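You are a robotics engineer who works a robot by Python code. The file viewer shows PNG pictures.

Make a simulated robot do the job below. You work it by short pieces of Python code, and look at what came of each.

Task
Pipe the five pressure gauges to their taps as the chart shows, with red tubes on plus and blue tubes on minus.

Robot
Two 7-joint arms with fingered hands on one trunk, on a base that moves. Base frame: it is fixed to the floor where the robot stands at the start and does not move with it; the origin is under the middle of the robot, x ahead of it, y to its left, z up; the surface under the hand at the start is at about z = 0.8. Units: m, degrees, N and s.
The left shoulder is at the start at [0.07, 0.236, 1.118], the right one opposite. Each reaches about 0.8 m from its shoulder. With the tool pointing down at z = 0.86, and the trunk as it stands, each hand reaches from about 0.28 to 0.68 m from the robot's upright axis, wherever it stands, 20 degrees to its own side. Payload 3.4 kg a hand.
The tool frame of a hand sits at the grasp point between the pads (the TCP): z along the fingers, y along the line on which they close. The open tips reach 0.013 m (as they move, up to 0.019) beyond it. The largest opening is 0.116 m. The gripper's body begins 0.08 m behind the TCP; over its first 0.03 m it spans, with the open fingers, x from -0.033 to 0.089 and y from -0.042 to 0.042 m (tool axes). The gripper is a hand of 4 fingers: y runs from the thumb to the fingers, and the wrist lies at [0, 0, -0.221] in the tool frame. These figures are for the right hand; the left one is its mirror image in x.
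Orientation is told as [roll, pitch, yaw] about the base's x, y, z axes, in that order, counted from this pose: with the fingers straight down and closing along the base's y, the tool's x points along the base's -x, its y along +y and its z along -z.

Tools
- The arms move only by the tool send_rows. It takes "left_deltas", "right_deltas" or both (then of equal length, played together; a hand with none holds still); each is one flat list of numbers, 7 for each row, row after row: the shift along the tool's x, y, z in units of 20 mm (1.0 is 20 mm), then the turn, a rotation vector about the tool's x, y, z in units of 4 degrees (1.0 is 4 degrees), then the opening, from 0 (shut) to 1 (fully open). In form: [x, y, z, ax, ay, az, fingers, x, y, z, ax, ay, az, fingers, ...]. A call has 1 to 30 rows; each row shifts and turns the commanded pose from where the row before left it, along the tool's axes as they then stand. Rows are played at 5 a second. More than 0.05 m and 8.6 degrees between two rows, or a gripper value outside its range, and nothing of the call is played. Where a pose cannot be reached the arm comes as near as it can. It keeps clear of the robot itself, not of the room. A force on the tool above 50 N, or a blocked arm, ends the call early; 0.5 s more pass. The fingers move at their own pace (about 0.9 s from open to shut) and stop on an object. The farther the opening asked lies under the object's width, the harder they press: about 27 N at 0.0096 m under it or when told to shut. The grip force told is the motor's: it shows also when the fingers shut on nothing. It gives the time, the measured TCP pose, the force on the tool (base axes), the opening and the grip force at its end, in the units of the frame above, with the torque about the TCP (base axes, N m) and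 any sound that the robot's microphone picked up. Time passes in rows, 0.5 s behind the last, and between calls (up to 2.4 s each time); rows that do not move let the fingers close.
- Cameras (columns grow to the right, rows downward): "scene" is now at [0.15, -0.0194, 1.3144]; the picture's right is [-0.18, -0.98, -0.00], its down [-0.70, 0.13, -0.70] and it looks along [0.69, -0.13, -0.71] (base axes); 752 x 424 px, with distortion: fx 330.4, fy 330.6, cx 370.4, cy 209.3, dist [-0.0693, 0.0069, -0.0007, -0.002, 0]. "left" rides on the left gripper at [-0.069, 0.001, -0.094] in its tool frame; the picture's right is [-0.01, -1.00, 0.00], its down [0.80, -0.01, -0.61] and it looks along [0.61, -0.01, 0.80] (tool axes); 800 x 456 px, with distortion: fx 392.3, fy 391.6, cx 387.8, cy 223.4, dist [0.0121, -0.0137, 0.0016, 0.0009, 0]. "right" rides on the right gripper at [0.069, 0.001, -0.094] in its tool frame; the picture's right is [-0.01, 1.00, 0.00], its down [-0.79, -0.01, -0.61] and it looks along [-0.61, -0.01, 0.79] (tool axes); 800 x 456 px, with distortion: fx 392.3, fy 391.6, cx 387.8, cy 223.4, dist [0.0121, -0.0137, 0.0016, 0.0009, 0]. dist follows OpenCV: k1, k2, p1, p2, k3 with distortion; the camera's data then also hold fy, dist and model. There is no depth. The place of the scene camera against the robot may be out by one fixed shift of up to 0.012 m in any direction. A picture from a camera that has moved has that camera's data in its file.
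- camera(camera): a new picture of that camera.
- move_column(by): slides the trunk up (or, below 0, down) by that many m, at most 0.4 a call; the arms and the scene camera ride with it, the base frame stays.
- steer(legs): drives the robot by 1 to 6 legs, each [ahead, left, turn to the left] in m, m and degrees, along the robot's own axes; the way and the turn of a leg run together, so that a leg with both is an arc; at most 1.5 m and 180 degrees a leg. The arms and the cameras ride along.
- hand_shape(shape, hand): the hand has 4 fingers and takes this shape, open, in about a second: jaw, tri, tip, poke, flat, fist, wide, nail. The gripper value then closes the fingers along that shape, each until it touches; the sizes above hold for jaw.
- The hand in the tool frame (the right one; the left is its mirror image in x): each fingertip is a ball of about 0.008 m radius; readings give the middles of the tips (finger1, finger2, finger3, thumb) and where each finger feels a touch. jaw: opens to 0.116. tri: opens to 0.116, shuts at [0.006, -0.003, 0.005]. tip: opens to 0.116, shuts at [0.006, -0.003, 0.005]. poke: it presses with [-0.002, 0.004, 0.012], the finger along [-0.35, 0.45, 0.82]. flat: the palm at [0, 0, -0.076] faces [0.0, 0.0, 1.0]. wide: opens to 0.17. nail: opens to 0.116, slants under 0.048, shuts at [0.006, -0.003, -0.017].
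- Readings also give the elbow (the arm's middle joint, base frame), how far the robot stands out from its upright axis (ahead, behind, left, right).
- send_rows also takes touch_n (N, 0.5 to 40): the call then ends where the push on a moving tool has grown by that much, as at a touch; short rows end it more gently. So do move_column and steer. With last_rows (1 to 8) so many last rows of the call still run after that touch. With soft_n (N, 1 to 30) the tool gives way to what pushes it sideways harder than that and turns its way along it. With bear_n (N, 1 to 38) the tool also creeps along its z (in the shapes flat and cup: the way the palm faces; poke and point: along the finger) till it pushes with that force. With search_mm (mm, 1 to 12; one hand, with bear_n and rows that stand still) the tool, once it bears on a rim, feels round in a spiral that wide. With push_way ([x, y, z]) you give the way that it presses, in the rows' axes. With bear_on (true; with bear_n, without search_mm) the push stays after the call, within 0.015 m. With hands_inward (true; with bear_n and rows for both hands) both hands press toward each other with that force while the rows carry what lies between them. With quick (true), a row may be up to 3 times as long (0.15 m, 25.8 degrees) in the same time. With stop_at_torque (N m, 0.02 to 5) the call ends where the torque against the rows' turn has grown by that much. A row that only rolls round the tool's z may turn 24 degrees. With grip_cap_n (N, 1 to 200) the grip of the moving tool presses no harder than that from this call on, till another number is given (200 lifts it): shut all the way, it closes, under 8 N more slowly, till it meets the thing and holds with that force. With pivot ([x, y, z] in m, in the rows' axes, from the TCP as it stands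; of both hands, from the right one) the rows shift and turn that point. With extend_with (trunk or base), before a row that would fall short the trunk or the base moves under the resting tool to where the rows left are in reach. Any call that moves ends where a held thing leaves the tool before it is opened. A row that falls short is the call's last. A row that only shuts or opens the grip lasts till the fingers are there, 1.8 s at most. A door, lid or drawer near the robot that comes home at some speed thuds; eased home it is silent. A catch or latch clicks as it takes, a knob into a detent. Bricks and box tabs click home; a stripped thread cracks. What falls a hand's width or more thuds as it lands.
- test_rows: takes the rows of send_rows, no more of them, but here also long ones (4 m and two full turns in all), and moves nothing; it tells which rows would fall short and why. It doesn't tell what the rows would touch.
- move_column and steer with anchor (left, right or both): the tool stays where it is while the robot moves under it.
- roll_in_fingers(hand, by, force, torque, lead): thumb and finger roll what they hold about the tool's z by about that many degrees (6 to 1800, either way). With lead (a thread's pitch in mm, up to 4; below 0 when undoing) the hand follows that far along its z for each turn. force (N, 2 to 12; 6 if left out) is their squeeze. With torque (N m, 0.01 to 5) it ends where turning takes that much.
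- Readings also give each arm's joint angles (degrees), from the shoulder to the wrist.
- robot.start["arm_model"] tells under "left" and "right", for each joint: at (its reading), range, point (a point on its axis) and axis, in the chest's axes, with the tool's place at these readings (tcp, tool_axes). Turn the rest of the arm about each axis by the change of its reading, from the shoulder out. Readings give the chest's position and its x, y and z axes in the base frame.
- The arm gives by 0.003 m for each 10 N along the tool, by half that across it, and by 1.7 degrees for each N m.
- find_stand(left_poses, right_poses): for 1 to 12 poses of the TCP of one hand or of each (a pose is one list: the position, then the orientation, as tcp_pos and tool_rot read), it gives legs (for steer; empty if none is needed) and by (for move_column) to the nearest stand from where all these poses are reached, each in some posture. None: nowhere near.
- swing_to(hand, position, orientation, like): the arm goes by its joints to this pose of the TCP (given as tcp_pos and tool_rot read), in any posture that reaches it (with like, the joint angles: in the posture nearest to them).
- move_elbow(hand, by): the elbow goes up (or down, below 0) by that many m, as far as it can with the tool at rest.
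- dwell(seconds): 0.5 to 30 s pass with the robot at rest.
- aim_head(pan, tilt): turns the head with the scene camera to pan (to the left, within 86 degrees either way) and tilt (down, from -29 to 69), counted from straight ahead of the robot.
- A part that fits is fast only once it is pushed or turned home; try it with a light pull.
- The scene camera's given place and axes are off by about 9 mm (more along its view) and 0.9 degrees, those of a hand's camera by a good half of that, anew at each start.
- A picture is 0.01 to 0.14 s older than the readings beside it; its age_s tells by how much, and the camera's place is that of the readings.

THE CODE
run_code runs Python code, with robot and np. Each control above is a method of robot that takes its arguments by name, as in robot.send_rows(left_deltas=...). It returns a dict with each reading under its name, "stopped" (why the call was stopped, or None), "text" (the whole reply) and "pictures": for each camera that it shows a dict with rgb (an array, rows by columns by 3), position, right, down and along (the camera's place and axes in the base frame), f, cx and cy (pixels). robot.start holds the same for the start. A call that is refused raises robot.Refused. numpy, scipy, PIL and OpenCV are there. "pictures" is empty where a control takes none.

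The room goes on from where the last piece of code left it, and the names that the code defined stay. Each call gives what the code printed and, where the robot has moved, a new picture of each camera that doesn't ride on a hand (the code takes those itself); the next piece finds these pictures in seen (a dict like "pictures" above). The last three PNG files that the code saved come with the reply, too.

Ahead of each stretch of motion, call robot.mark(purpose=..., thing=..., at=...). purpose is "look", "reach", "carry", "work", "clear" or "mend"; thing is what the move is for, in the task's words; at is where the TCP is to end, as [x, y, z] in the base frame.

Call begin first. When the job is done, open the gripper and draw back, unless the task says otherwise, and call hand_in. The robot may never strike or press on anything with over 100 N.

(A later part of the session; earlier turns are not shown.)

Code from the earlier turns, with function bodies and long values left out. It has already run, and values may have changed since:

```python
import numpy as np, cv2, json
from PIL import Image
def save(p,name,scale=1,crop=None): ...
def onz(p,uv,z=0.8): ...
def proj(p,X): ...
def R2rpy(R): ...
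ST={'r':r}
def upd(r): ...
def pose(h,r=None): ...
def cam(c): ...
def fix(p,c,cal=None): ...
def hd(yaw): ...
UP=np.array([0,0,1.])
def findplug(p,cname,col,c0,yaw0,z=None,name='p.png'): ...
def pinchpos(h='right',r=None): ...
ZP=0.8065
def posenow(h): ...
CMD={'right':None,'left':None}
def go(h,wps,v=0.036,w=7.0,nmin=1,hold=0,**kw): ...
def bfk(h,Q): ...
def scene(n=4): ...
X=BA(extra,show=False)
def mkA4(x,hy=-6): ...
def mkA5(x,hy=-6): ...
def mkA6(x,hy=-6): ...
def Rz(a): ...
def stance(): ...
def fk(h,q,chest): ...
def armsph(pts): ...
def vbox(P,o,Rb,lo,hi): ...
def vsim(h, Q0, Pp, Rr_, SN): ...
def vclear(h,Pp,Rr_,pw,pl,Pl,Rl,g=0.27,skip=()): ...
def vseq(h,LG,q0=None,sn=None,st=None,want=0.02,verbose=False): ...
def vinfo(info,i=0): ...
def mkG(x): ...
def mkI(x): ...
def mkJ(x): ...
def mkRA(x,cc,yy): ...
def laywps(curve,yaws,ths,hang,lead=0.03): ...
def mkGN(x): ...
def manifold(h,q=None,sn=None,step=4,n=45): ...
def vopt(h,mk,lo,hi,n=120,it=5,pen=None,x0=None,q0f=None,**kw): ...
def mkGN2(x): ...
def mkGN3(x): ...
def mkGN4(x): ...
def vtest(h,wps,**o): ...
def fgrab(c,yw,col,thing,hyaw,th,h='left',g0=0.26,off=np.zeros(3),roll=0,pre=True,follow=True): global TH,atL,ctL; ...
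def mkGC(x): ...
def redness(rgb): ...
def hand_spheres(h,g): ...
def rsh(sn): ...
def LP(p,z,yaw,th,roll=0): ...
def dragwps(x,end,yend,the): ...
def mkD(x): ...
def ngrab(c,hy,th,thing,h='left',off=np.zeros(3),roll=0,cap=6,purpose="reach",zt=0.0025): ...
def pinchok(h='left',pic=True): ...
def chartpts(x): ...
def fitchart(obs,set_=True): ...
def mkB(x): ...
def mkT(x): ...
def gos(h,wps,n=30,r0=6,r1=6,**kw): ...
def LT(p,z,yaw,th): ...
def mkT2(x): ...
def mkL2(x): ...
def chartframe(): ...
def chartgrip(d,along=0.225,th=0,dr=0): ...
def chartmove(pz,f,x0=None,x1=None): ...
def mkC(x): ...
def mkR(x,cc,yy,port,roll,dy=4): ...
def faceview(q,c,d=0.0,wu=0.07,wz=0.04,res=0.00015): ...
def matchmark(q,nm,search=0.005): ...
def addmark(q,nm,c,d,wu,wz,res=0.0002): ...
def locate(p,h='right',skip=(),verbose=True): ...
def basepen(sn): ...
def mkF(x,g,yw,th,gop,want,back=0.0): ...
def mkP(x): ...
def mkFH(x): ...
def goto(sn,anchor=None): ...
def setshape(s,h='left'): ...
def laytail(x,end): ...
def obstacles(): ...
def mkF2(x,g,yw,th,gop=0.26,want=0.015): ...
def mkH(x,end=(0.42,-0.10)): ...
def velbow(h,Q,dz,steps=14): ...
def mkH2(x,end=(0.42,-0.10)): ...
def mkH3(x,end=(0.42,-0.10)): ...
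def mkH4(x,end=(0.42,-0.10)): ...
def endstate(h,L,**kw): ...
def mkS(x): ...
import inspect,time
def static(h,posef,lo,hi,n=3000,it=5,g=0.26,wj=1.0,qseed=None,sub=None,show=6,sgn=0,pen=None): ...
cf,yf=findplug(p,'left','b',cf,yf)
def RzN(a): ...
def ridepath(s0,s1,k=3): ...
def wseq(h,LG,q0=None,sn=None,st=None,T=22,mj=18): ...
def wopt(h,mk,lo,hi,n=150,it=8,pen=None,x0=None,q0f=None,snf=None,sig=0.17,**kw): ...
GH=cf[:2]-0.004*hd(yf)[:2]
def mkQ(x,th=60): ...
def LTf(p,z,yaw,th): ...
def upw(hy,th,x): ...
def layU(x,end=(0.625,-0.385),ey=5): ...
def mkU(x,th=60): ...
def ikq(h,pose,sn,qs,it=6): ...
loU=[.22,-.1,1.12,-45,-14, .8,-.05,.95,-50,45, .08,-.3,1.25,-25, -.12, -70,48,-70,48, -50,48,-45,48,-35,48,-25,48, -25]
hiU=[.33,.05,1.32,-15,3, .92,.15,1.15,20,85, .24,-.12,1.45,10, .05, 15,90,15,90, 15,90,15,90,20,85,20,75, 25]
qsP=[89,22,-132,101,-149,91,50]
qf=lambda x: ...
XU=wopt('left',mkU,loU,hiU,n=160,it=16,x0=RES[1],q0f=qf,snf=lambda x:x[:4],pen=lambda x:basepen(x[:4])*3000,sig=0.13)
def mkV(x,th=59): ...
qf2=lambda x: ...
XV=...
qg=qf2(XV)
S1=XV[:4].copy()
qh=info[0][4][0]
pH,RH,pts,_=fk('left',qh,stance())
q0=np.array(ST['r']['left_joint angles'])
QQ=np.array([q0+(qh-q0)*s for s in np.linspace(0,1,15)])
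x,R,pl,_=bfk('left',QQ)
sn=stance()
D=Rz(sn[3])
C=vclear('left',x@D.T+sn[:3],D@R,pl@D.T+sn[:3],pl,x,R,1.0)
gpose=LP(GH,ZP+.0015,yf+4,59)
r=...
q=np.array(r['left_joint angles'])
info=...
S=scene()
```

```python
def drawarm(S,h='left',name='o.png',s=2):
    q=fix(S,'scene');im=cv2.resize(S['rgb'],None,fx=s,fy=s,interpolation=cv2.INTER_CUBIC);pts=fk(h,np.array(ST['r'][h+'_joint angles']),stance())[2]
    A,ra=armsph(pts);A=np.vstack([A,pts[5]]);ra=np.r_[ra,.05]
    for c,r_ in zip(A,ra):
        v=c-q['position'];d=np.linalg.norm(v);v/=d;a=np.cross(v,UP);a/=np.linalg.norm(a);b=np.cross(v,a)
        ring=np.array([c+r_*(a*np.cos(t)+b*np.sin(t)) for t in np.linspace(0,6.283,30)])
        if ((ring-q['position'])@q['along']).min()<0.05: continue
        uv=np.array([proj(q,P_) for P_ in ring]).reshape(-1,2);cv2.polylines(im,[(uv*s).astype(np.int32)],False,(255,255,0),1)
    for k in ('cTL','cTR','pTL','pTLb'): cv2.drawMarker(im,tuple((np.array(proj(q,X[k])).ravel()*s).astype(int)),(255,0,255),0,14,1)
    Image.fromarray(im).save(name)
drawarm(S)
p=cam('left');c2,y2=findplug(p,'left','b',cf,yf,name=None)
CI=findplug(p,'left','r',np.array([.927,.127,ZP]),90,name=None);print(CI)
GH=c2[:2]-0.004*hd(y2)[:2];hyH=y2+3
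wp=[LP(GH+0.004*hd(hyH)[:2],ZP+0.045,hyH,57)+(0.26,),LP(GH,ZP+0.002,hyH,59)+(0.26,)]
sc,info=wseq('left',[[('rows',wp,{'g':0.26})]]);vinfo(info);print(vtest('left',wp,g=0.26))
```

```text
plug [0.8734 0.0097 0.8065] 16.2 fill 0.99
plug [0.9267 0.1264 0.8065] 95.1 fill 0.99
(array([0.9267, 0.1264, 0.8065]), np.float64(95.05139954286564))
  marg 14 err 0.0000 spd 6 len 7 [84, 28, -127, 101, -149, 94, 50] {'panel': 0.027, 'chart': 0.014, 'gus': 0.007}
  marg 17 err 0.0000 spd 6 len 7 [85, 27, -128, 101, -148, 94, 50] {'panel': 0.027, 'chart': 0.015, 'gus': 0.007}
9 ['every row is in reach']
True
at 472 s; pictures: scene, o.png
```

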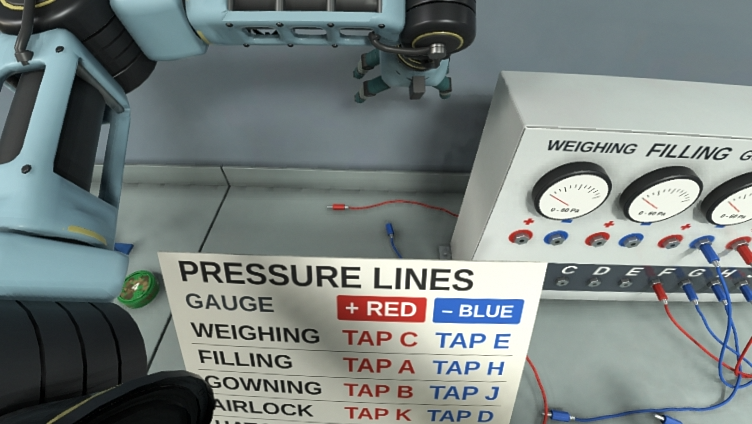

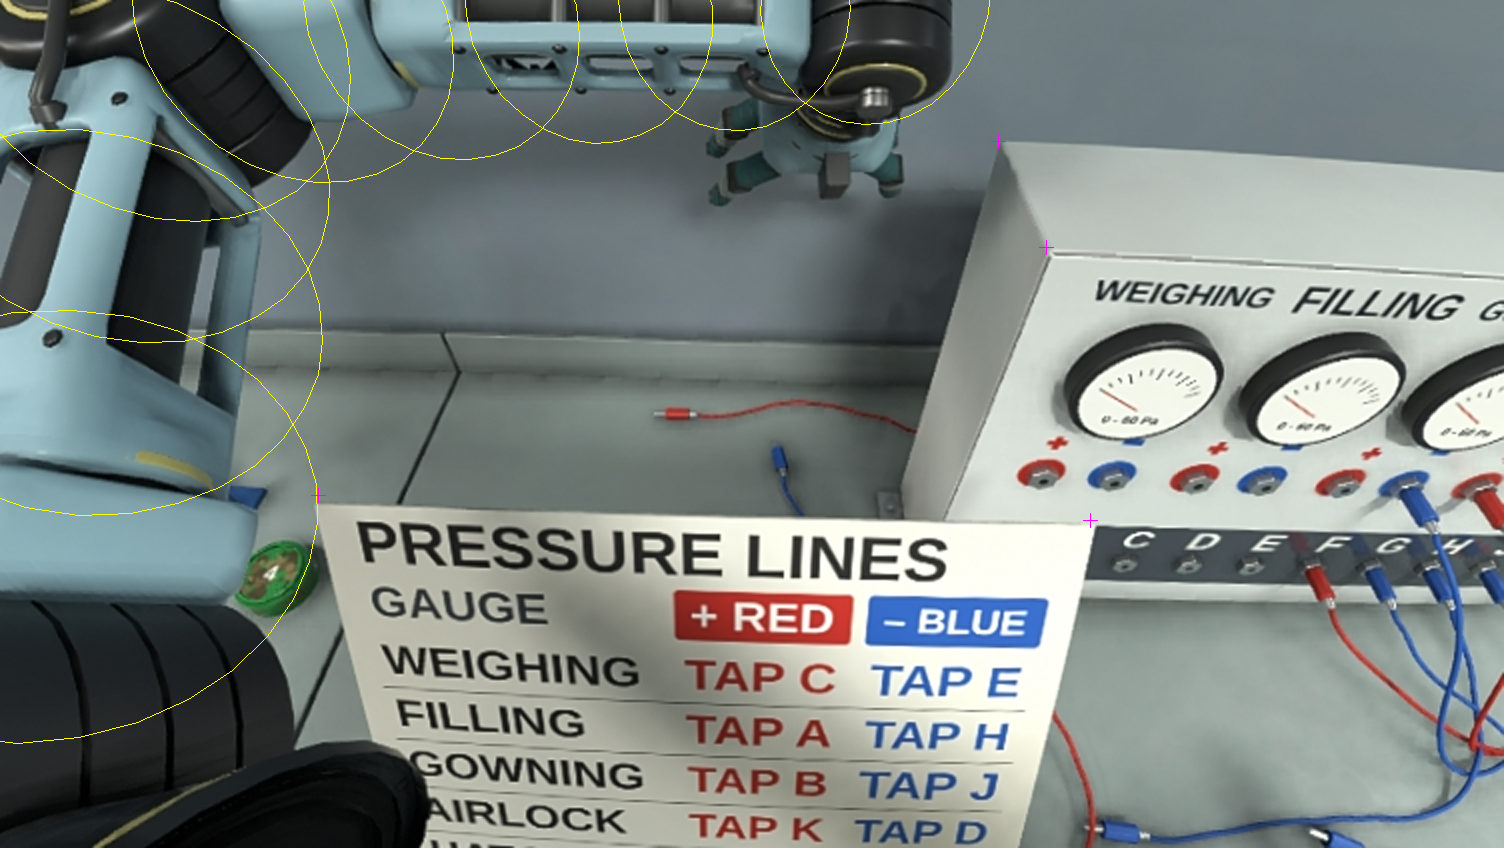

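```python
robot.mark(purpose="reach",thing="blue tube behind the chart",at=list(wp[-1][0]))
r=go('left',[wp[0],LP(GH,ZP+0.016,hyH,59)+(0.26,)],v=0.028,grip_cap_n=200)
print(r['left_joint angles'],r['left_contact_force'])
p=cam('left');save(p,'l.png',1.5);c2,y2=findplug(p,'left','b',c2,y2,name=None);S=scene();drawarm(S)
```

```text
left t 475.8 p [0.8749, 0.0078, 0.8413] rot [-0.4, -59.0, 19.5] F [0.0, -0.4, -0.7] w 0.0303 gf 0.0 q [86.4, 29.0, -127.1, 103.5, -148.5, 95.7, 49.7] stop None []
[86.4, 29.0, -127.1, 103.5, -148.5, 95.7, 49.7] [0.0, -0.4, -0.7]
plug [0.8738 0.0085 0.8065] 15.8 fill 0.97
at 476 s; pictures: scene, l.png, o.png
```

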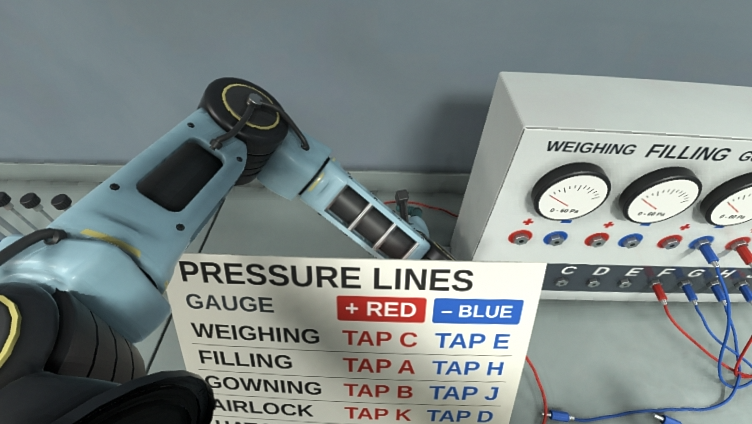

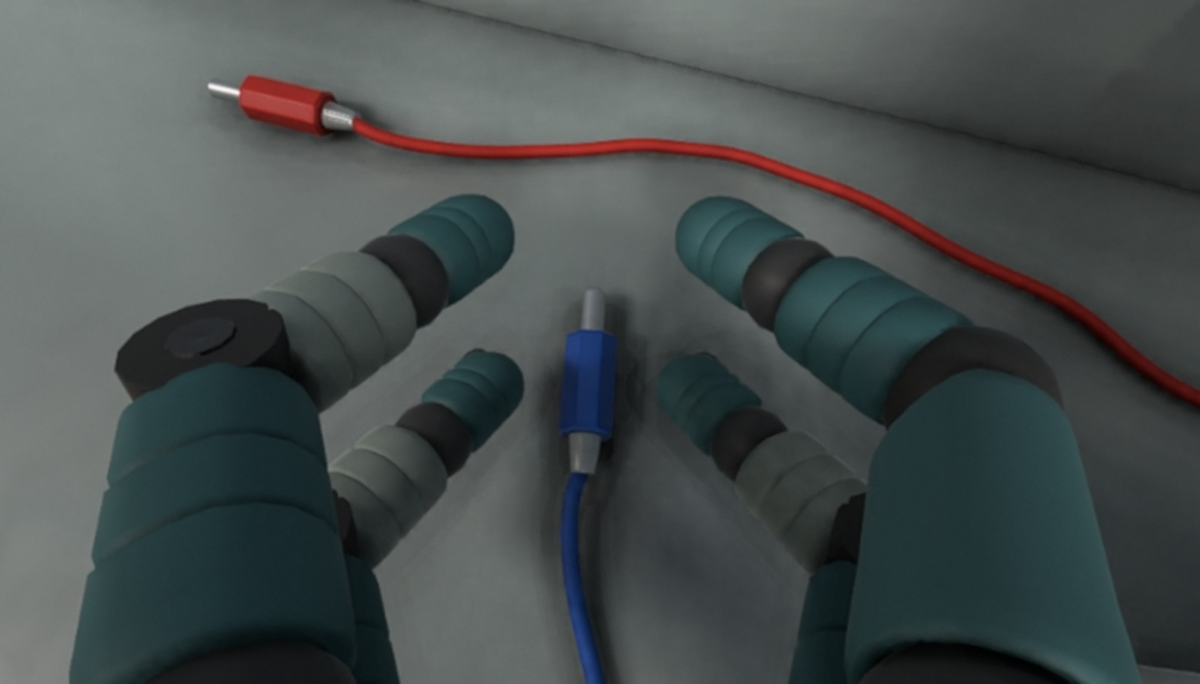

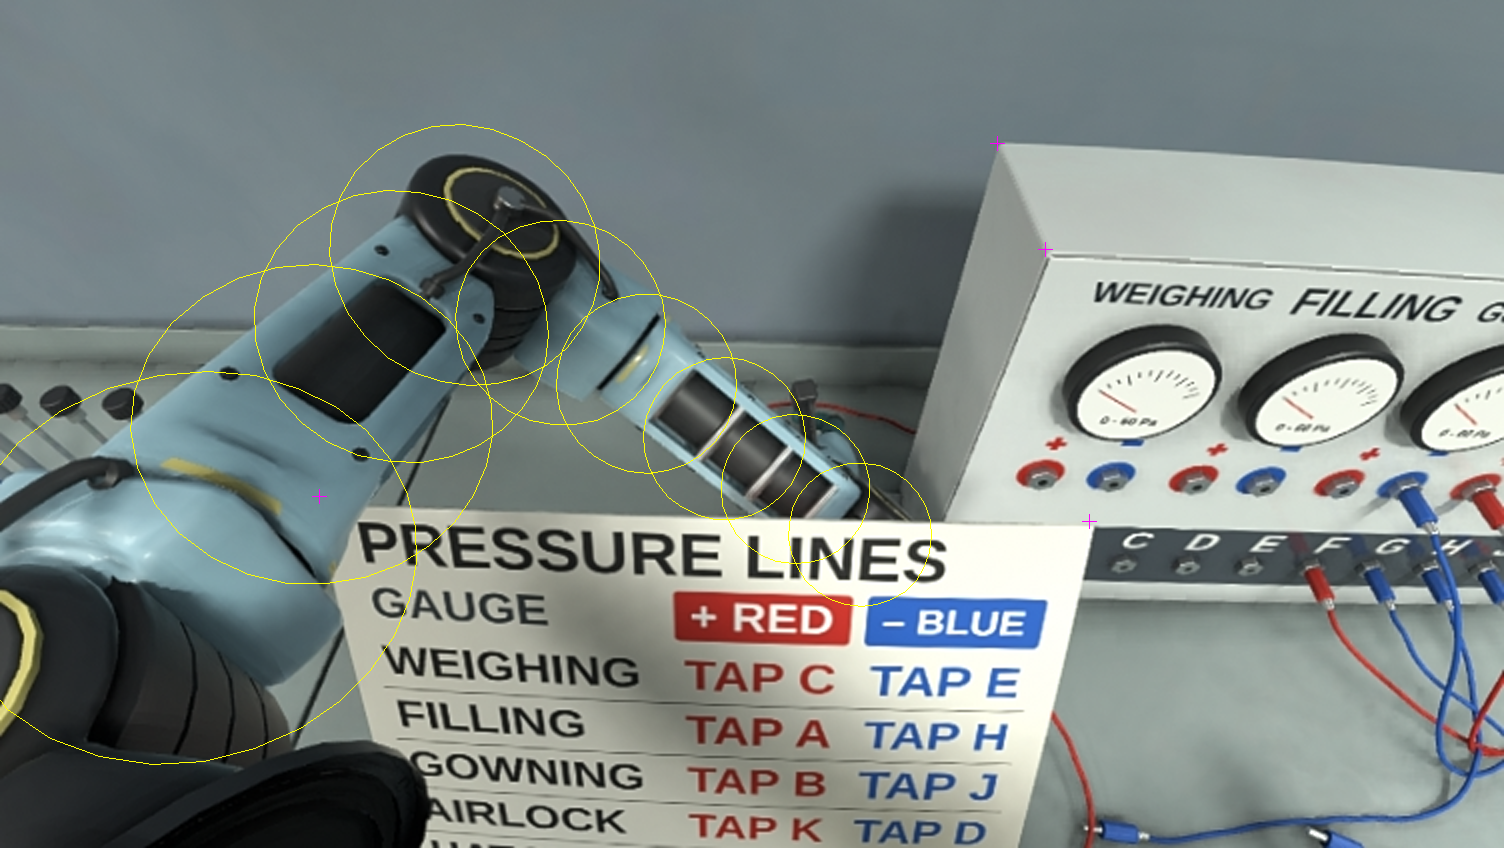

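```python
sc,info=wseq('left',[[('rows',[LP(c2,ZP+0.0015,19,61)],{'g':0.26})]]);vinfo(info)
if min(v[0] for k,v in info[0][5].items() if k!='table')>0.005:
    ok=fgrab(c2,y2,'b',"blue tube behind the chart",19,61,pre=False);pinchok('left',False)
```

```text
marg 13 err 0.0000 spd 3 len 0 [84, 26, -128, 99, -150, 95, 50] {'panel': 0.027, 'chart': 0.013, 'gus': 0.005}
at 476 s; pictures: none, as the robot has not moved
```

```python
ok=fgrab(c2,y2,'b',"blue tube behind the chart",19,60,pre=False,off=np.array([0.001,0,0]));pinchok('left',False)
```

```text
left t 478.0 p [0.8822, 0.0094, 0.8277] rot [0.3, -60.3, 19.1] F [-0.3, 0.4, 2.2] w 0.0297 gf 0.1 q [84.4, 27.8, -128.1, 99.9, -150.0, 94.5, 50.1] stop stopped in row 8 (left hand): the force on the tool changed by as much as was asked; the commanded pose now lies on the row's line, as far along as the tool got ['left_touch: [-, [0.0225, 0.0254, 0.0136], [0.0226, -0.0243, 0.0138], -]', "stopped in row 8 (left hand): the force on the tool changed by as much as was asked; the commanded pose now lies on the row's line, as far along as the tool got"]
pinch at [0.8774 0.0078 0.8087] want [0.8748 0.0085 0.808 ]
left t 479.8 p [0.8821, 0.0094, 0.8265] rot [0.0, -60.2, 19.3] F [1.0, -0.7, 2.5] w 0.0025 gf 26.9 q [84.4, 27.8, -128.0, 100.1, -150.0, 94.6, 50.2] stop None ['left_touch: [-, [0.0195, 0.0049, 0.0054], [0.0189, -0.0088, 0.0058], -]']
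in hand: along,lat,yaw,pitch,up [-0.002  -0.0013 -0.4935  0.3023 -0.001 ] fill 0.96
[[-0.0193  0.0055  0.0028]
 [ 0.019   0.0092  0.0051]
 [ 0.0189 -0.0128  0.0051]
 [-0.0187 -0.0049  0.0015]] [None, [0.0195, 0.0049, 0.0054], [0.0189, -0.0088, 0.0058], None]
grip True 0.022
pinch width 0.022 contact offset mm [ 0.3 -0.1  0.5]
at 480 s; pictures: scene, p.png, l.png
```

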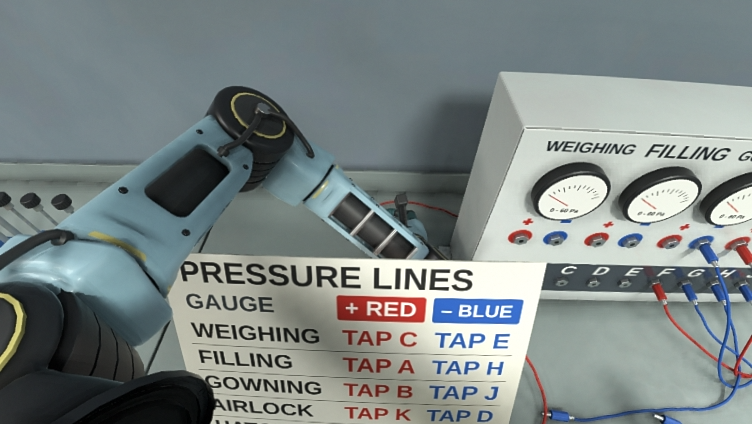

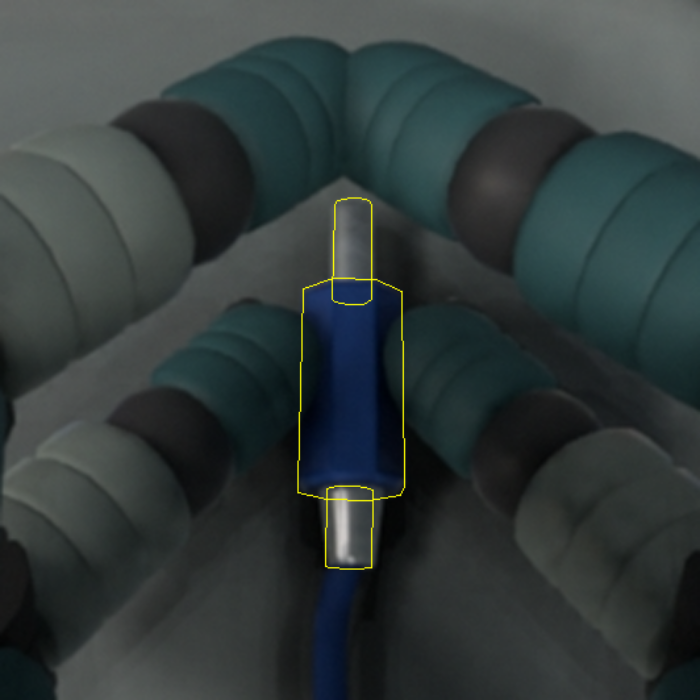

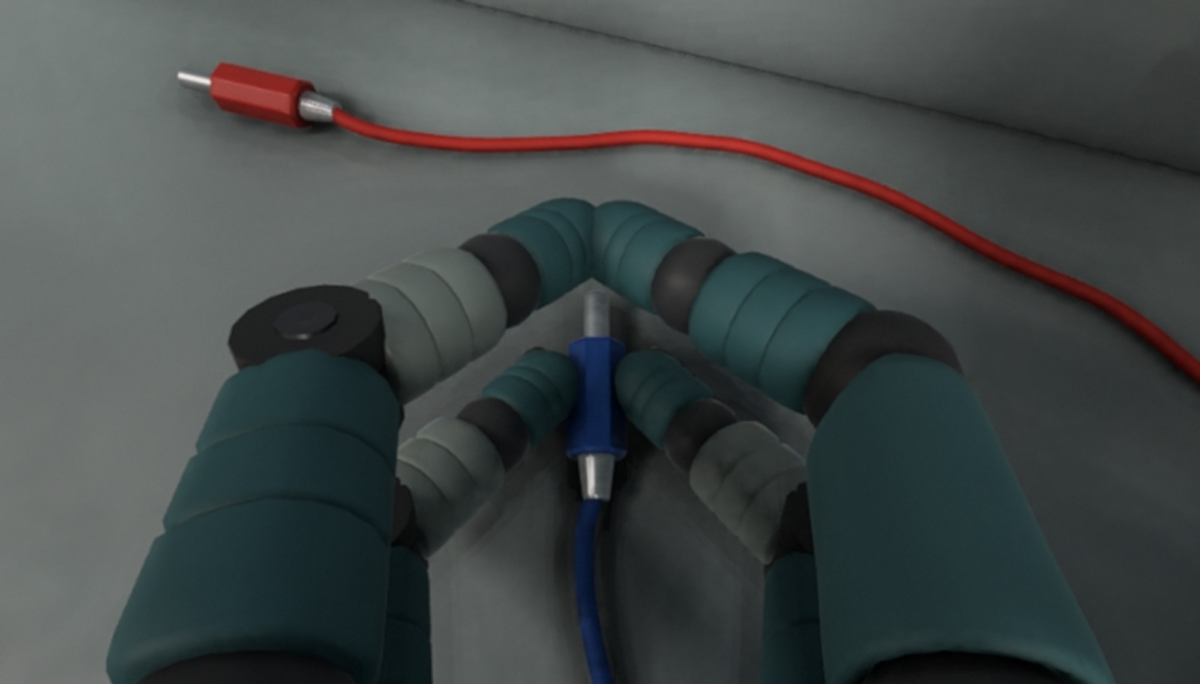

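```python
P0=pinchpos('left')
def mkU2(x):
    return [('rows',[LP(P0[:2]+[0.004,0.002],ZP+0.04,19,58),LP((x[0],x[1]),x[2],x[3],x[4])],{'g':0.08,'want':0.008}),('anch',x[5:9]),
      ('rows',[LTf((0.735,0.07),1.22,x[9],x[10]),LTf((0.73,0.06),1.355,x[9],x[10])]),
      ('rows',[LTf((0.70,-0.10),1.365,x[11],x[12]),LTf((0.685,-0.21),1.36,(x[11]+x[13])/2,(x[12]+x[14])/2),LTf((0.67,-0.285),1.295,x[13],x[14])]),
      ('rows',layU(x[13:21],ey=x[21]),{'g':0.2,'want':0.012})]
lo2=[.8,-.03,.95,-50,45, .06,-.38,1.15,-30, -60,50,-50,50, -40,50,-35,50,-30,50,-25,50, -10];hi2=[.92,.15,1.12,20,85, .24,-.12,1.45,10, 15,90,15,90, 15,90,15,90,20,85,20,75, 12]
x0=np.r_[XU[5:14],XU[15:27],3]
t0=time.time();XU2=wopt('left',mkU2,lo2,hi2,n=160,it=14,x0=x0,sig=0.15,mj=20);print(time.time()-t0)
```

```text
score -8.0 x [0.891, 0.018, 1.083, 6.554, 45.0, 0.101, -0.151, 1.153, -28.626, -17.083, 61.676, 3.491, 62.422, -13.33, 71.999, -11.666, 71.234, -13.104, 58.79, -16.264, 58.829, -1.852]
  marg 15 err 0.0000 spd 6 len 7 [120, 52, -109, 116, -116, 90, 4] {'panel': 0.025, 'chart': 0.018, 'gus': 0.014}
  marg 24 err 0.0000 spd 0 len 9 [119, 65, -112, 78, -113, 67, -38] {}
  marg 27 err 0.0000 spd 10 len 8 [142, 67, -96, 74, -99, 77, -74] {}
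  marg 26 err 0.0000 spd 12 len 10 [130, 30, -102, 85, -124, 74, -17] {}
  marg 20 err 0.0000 spd 8 len 15 [85, -2, -126, 77, -141, 85, 39] {}
75.08295774459839
at 480 s; pictures: none, as the robot has not moved
```

```python
XU2[7]=stance()[2];L=mkU2(XU2);sc,info=wseq('left',[L]);vinfo(info)
sc,info=wseq('right',[[('to',XU2[5:9])]]);vinfo(info)
if vtest('left',L[0][1],g=0.08,need=0.004):
    robot.mark(purpose="carry",thing="blue tube",at=list(LP((0.625,-0.385),0.81,0,60)[0]))
    r=go('left',L[0][1],v=0.028)
    if pinchok('left',False):
        goto(XU2[5:9],anchor='left');print(ST['r']['left_joint angles'],pinchpos('left'));pinchok('left')
S=scene();save(S,'s.png',2)
```

```text
marg 15 err 0.0000 spd 6 len 7 [120, 52, -109, 116, -116, 90, 4] {'panel': 0.025, 'chart': 0.018, 'gus': 0.014}
  marg 24 err 0.0000 spd 0 len 8 [117, 66, -113, 80, -114, 64, -36] {}
  marg 28 err 0.0000 spd 11 len 8 [141, 70, -96, 80, -100, 75, -72] {}
  marg 26 err 0.0000 spd 12 len 10 [128, 31, -103, 89, -126, 75, -14] {}
  marg 19 err 0.0000 spd 8 len 15 [81, -3, -126, 74, -144, 84, 39] {}
  marg 17 err 0.0000 spd 0 len 8 [33, 108, -94, 126, -144, -50, -77] {}
  marg 20 err 0.0000 spd 6 len 7 [120, 52, -109, 116, -116, 90, 4] {'panel': 0.025, 'chart': 0.02, 'gus': 0.031}
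9 ['every row is in reach']
left t 483.1 p [0.9011, 0.0194, 1.098] rot [0.2, -45.0, 6.1] F [-0.1, 0.5, -1.1] w 0.0025 gf 26.9 q [119.4, 54.0, -108.1, 118.1, -117.1, 91.1, 4.5] stop None ['left_touch: [-, [0.0193, 0.0053, 0.005], [0.0192, -0.0083, 0.0045], -]']
pinch width 0.0218 contact offset mm [0.2 0.2 0.2]
steer None 6.0 []
stance [  0.1    -0.158   1.174 -28.8  ]
[117.9, 67.6, -112.6, 81.4, -114.9, 65.0, -36.5] [0.8879 0.0137 1.0804]
pinch width 0.0218 contact offset mm [-0.6  0.   0.1]
at 490 s; pictures: scene, l.png, s.png
```

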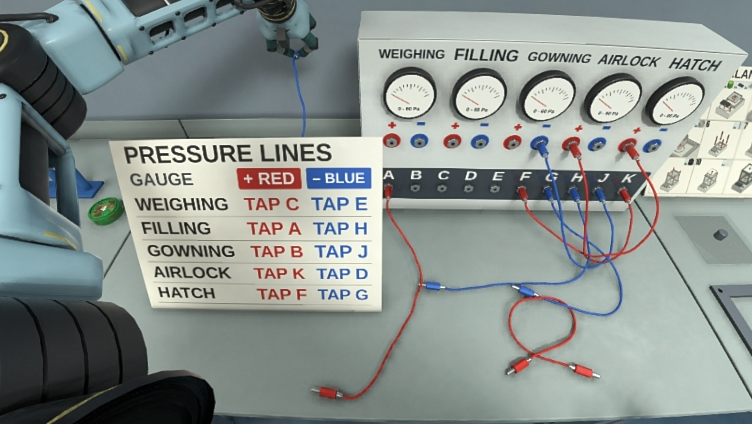

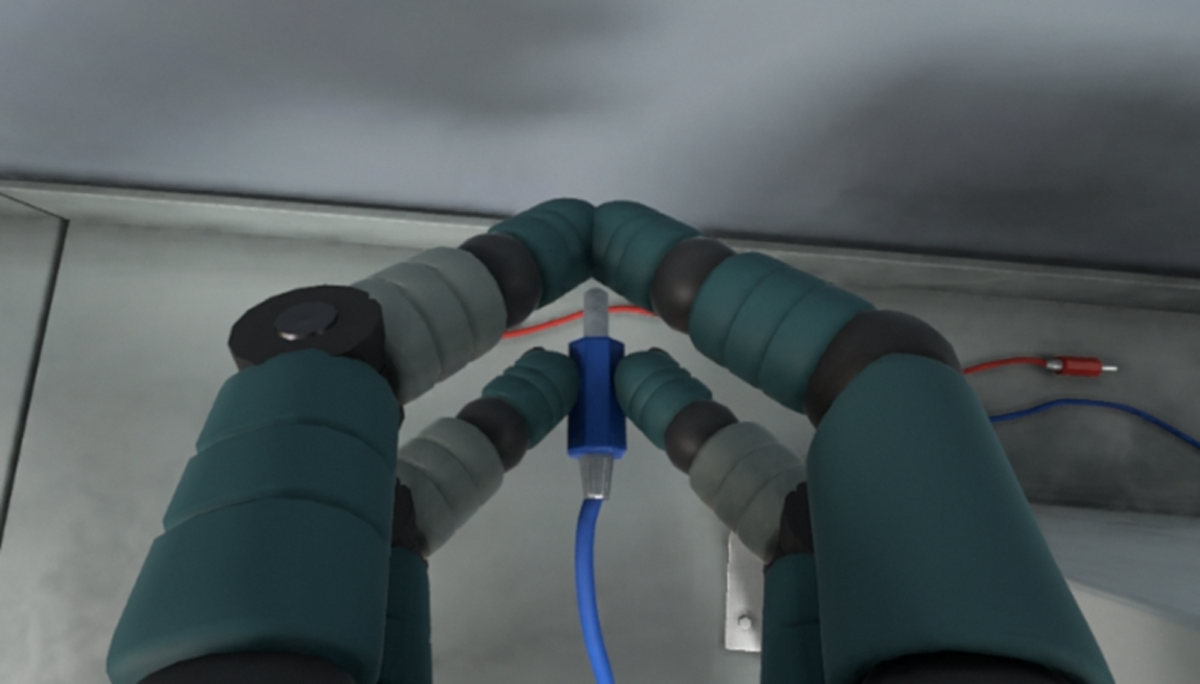

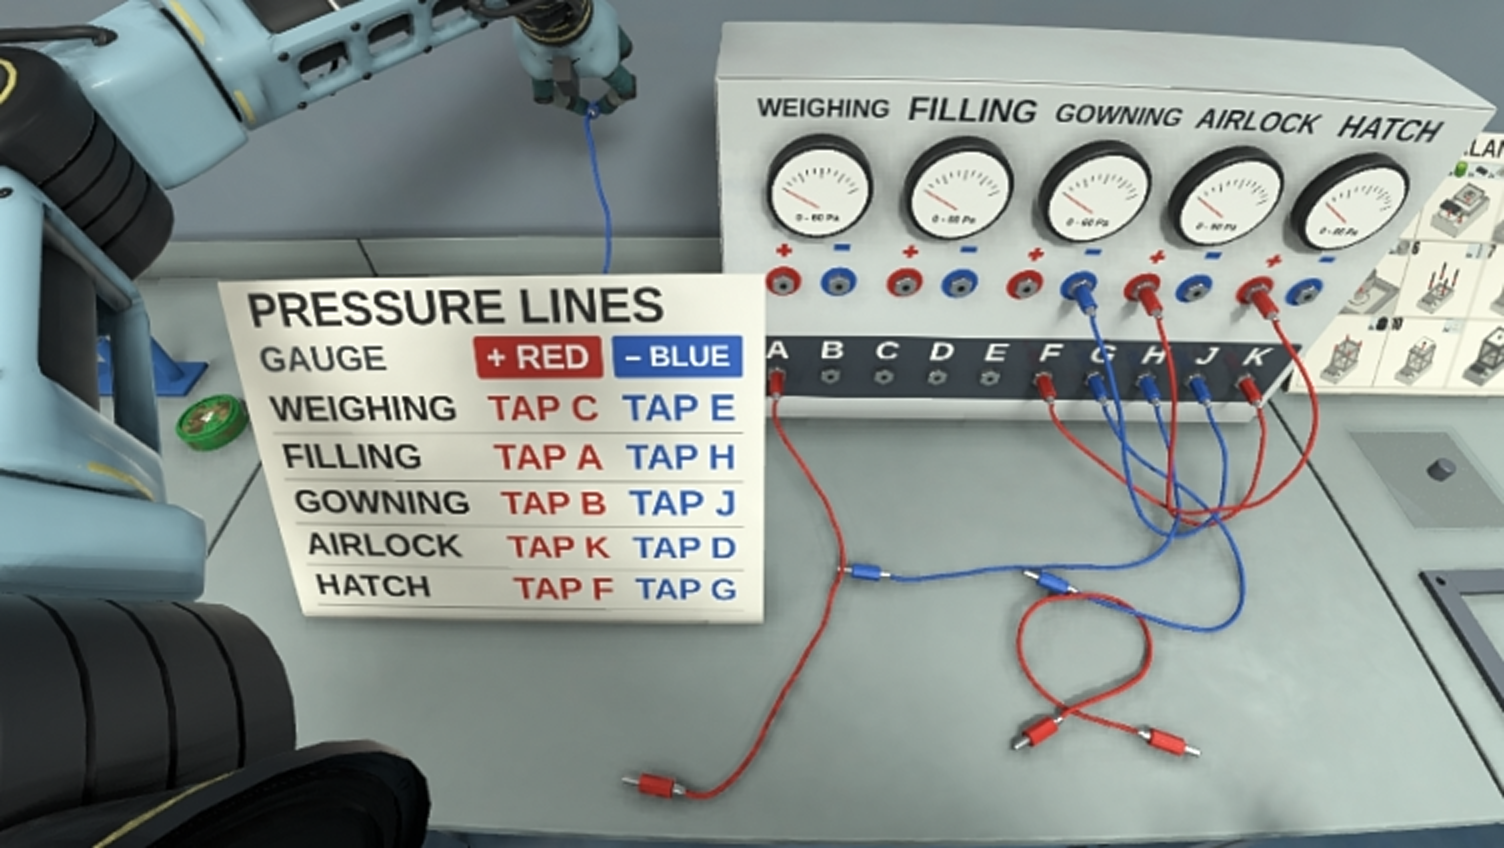

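```python
wp=[LTf((0.76,0.05),1.13,-5,46),LTf((0.725,0.09),1.19,-15,48)]
L=mkU2(XU2);sc,info=wseq('left',[[('rows',wp,{'g':0.08}),('rows',[LTf((0.72,0.09),1.355,-15,55)]),L[3],L[4]]]);vinfo(info)
if vtest('left',wp,g=0.08):
    r=gos('left',wp,n=9,r0=2,r1=3);pinchok('left');S=scene(2);save(S,'s.png',2)
```

```text
marg 34 err 0.0000 spd 10 len 3 [132, 85, -102, 92, -101, 74, -71] {}
  marg 27 err 0.0000 spd 6 len 4 [142, 68, -95, 71, -99, 84, -78] {}
  marg 26 err 0.0000 spd 10 len 11 [127, 33, -102, 90, -127, 75, -15] {}
  marg 18 err 0.0000 spd 8 len 15 [81, -1, -125, 76, -145, 85, 39] {}
  marg 36 err 0.0000 spd 10 len 3 [133, 85, -102, 92, -101, 74, -71] {}
5 ['every row is in reach']
left t 492.5 p [0.8227, 0.064, 1.2078] rot [0.1, -47.9, -15.0] F [0.2, -0.3, 0.5] w 0.0029 gf 27.0 q [130.5, 86.1, -99.9, 92.8, -101.7, 74.9, -71.2] stop None ['left_touch: [-, [0.0196, 0.005, 0.0055], [0.0185, -0.0075, 0.0048], -]']
pinch width 0.0218 contact offset mm [-0.   0.5  0.6]
at 493 s; pictures: scene, l.png, s.png
```

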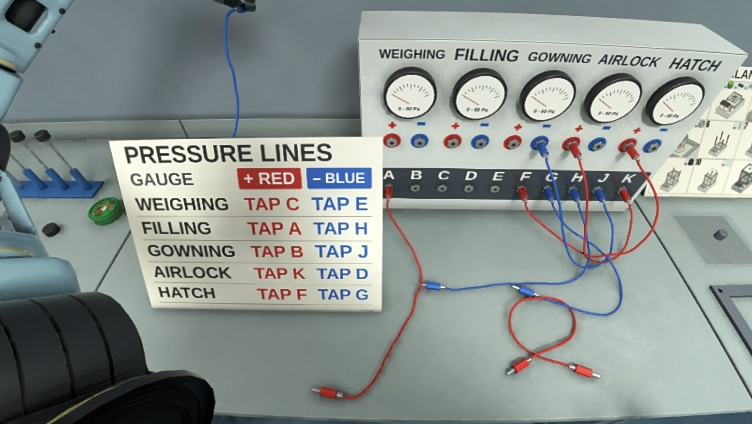

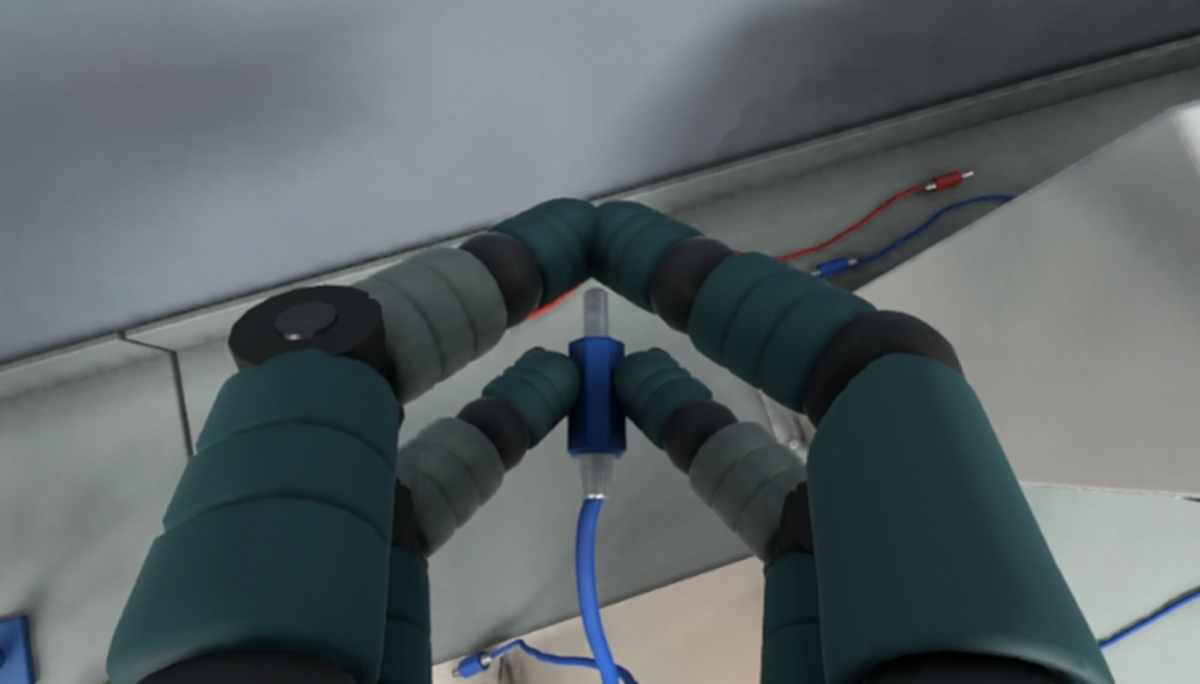

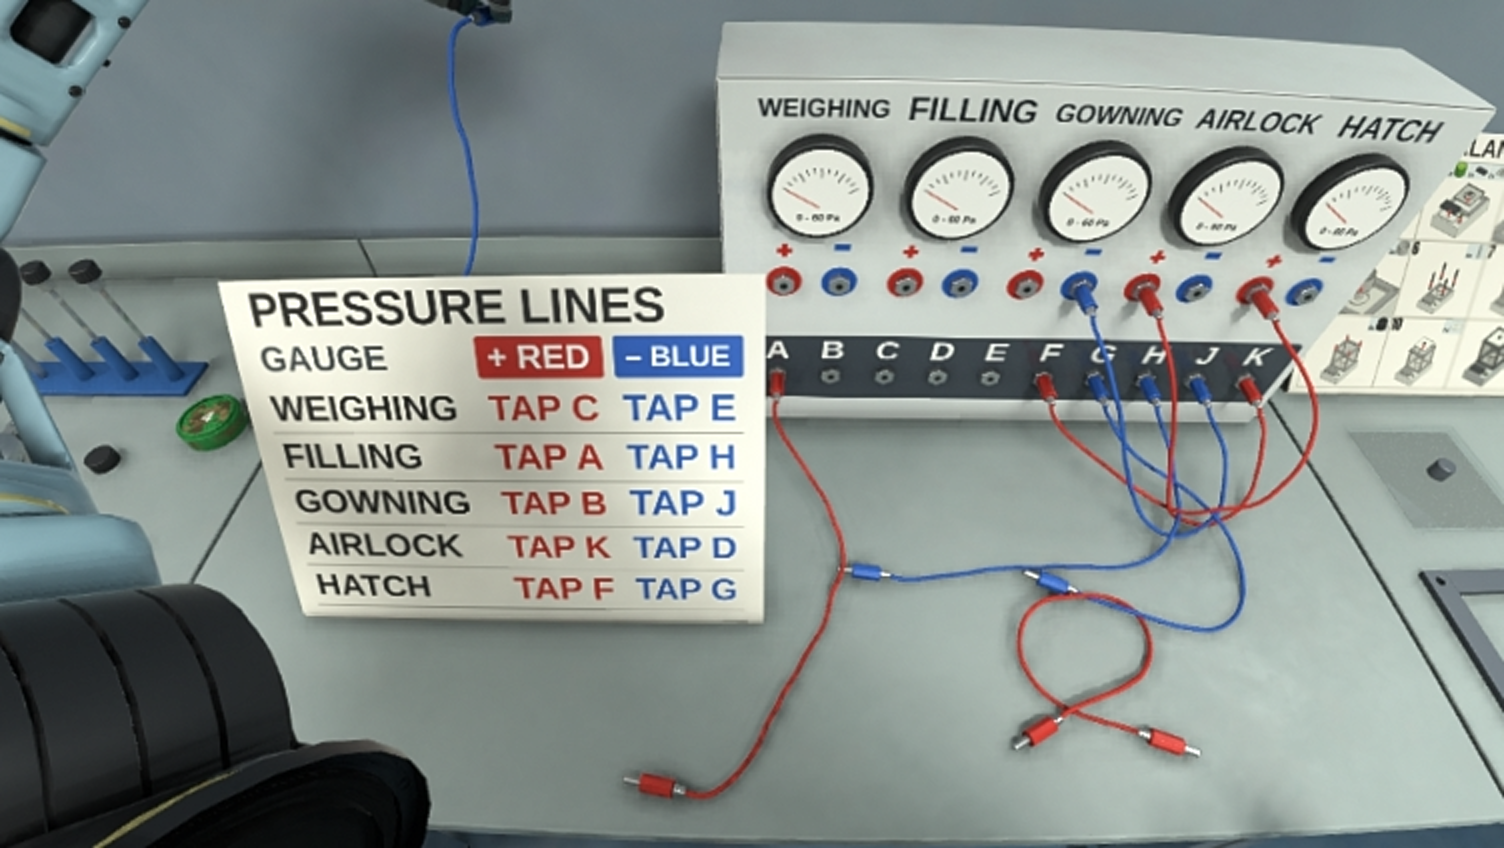

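```python
ps=[cam('left') for i in range(3)];p=dict(ps[-1]);p['rgb']=np.mean([q['rgb'] for q in ps],0).round().astype(np.uint8)
save(p,'l.png',7,(270,380,470,456));q=fix(p,'left')
for uv in ((313,443),(346,428),(400,443),(333,440)): print(uv,onz(q,np.array(uv,float),0.808))
print(pinchpos('left'),q['position'])
```

```text
(313, 443) [0.6593 0.2001 0.808 ]
(346, 428) [0.6656 0.158  0.808 ]
(400, 443) [0.6334 0.099  0.808 ]
(333, 440) [0.6565 0.1761 0.808 ]
[0.814  0.0663 1.1904] [0.8035 0.073  1.3211]
at 493 s; pictures: l.png
```

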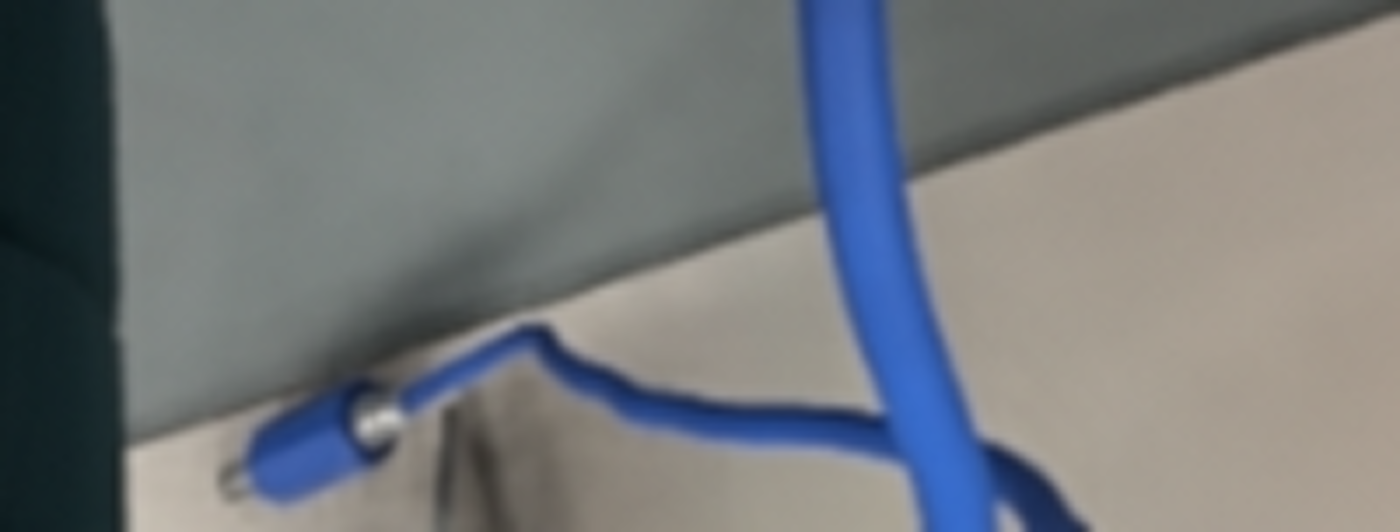

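```python
wp=[LTf((0.69,0.15),1.225,-12,48),LTf((0.682,0.17),1.27,-10,50),LTf((0.69,0.165),1.33,-10,52)]
L=mkU2(XU2);cw=[LTf((0.70,0.05),1.36,-5,55)]+L[3][1]
sc,info=wseq('left',[[('rows',wp,{'g':0.08}),('rows',cw),L[4]]]);vinfo(info)
if vtest('left',wp,g=0.08):
    r=gos('left',wp,n=20,r0=3,r1=7);pinchok('left');S=scene(2);save(S,'s.png',2)
```

```text
marg 22 err 0.0000 spd 8 len 5 [142, 78, -88, 75, -105, 92, -81] {}
  marg 22 err 0.0000 spd 7 len 13 [123, 33, -96, 89, -130, 77, -17] {}
  marg 14 err 0.0000 spd 8 len 15 [78, 0, -121, 76, -149, 86, 36] {}
  marg 22 err 0.0000 spd 7 len 5 [142, 78, -88, 75, -105, 92, -81] {}
7 ['every row is in reach']
left t 497.1 p [0.7898, 0.1472, 1.3477] rot [-0.4, -51.9, -9.9] F [0.2, 0.4, -0.3] w 0.0029 gf 27.0 q [142.5, 79.3, -88.5, 76.8, -104.7, 92.7, -81.5] stop None ['left_touch: [-, [0.0193, 0.0051, 0.0053], [0.0184, -0.0078, 0.0054], -]']
pinch width 0.0218 contact offset mm [-0.2  0.4  0.8]
at 499 s; pictures: scene, l.png, s.png
```

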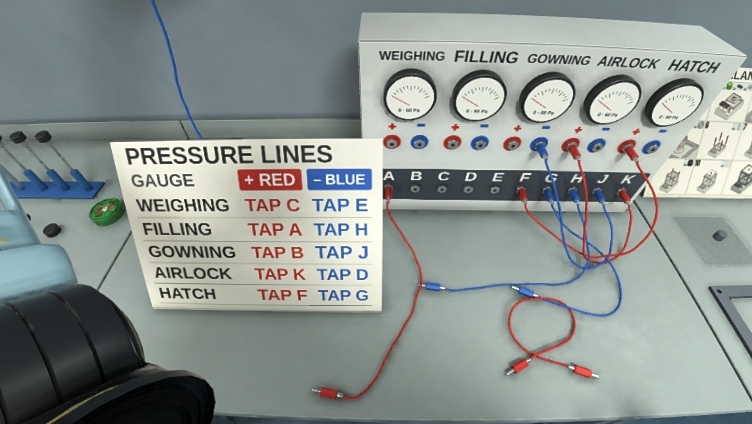

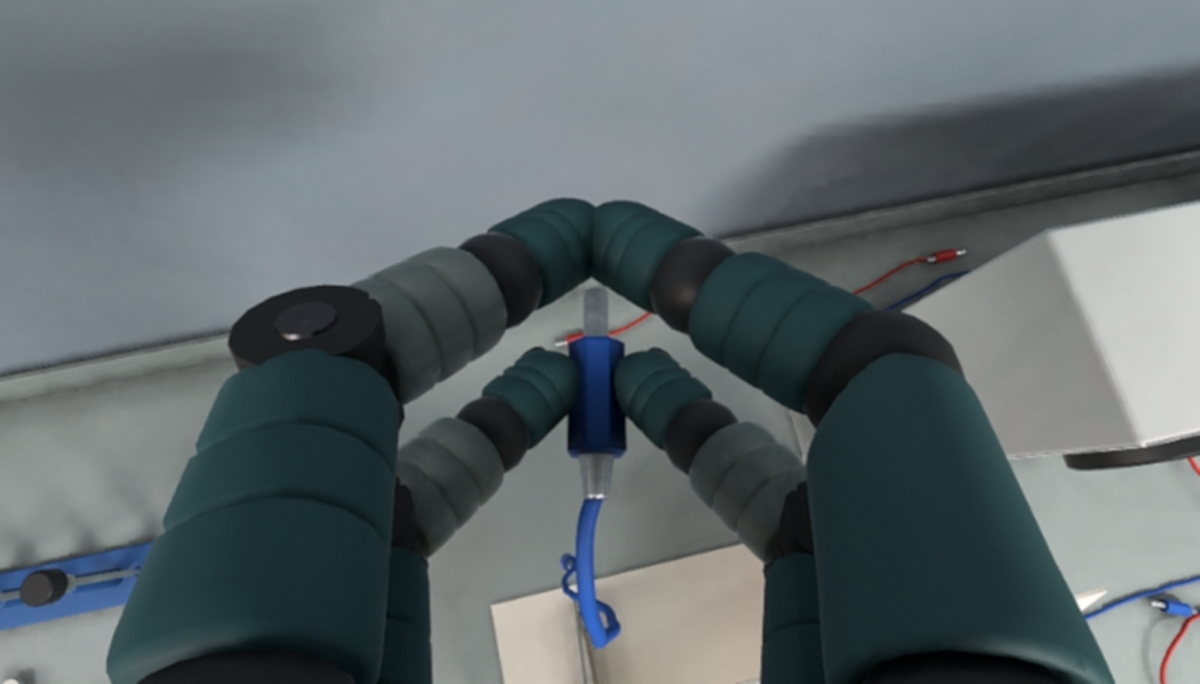

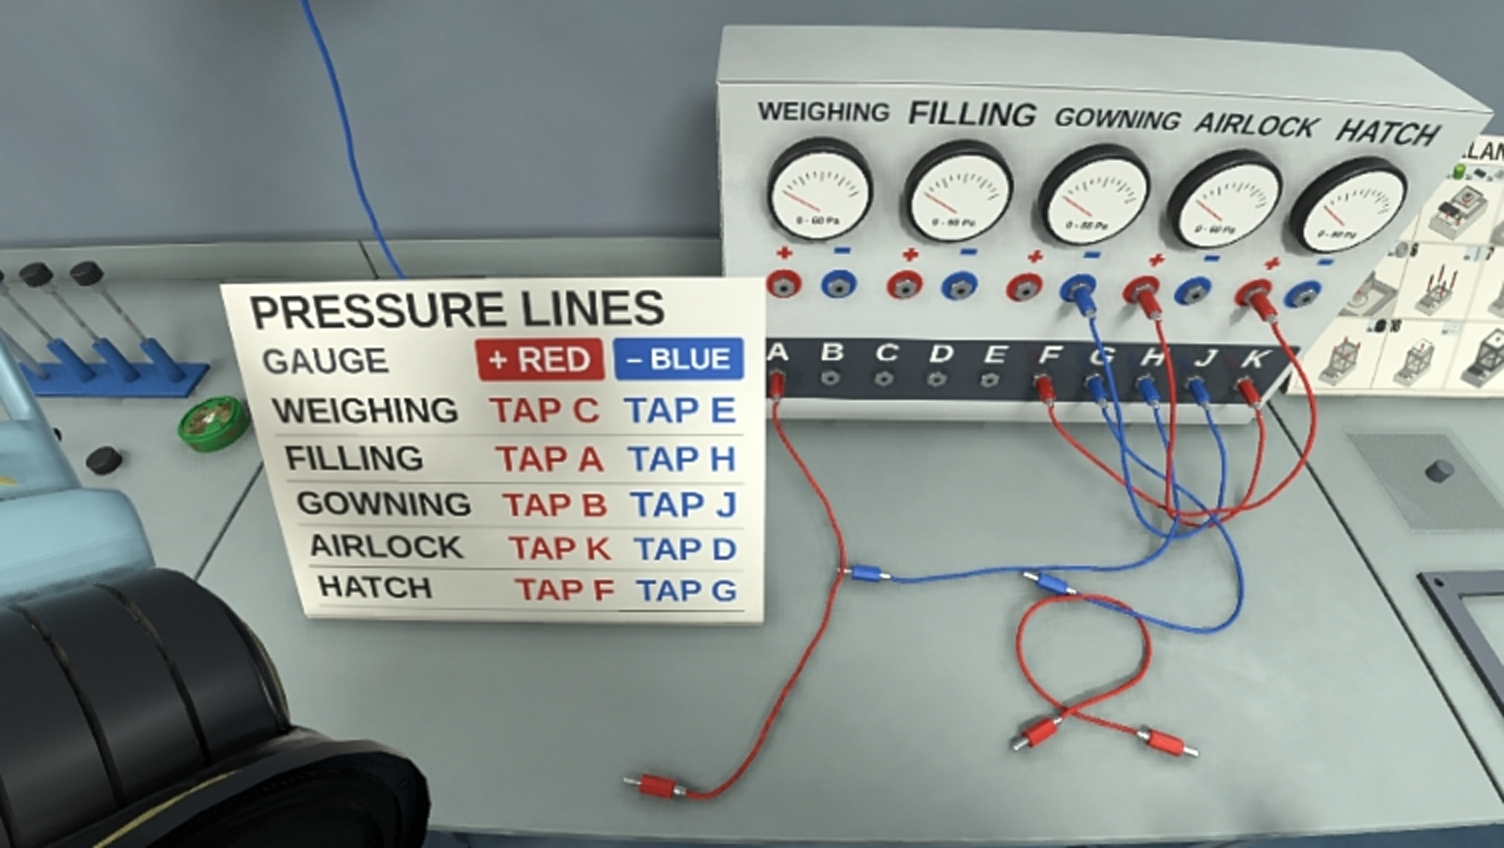

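```python
ims=[]
for i in range(6):
    p=cam('left');ims.append(cv2.resize(p['rgb'][320:456,320:480],None,fx=3,fy=3,interpolation=cv2.INTER_CUBIC))
q=fix(p,'left');print(pinchpos('left'),[onz(q,np.array(uv,float),z).round(3) for uv,z in (((379,375),0.885),((400,428),1.28),((408,417),1.2),((378,392),1.0))])
Image.fromarray(np.vstack([np.hstack(ims[:3]),np.hstack(ims[3:])])).save('l.png')
```

```text
[0.7821 0.1485 1.3297] [array([0.698, 0.171, 0.885]), array([0.72 , 0.155, 1.28 ]), array([0.707, 0.149, 1.2  ]), array([0.694, 0.172, 1.   ])]
at 500 s; pictures: l.png
```

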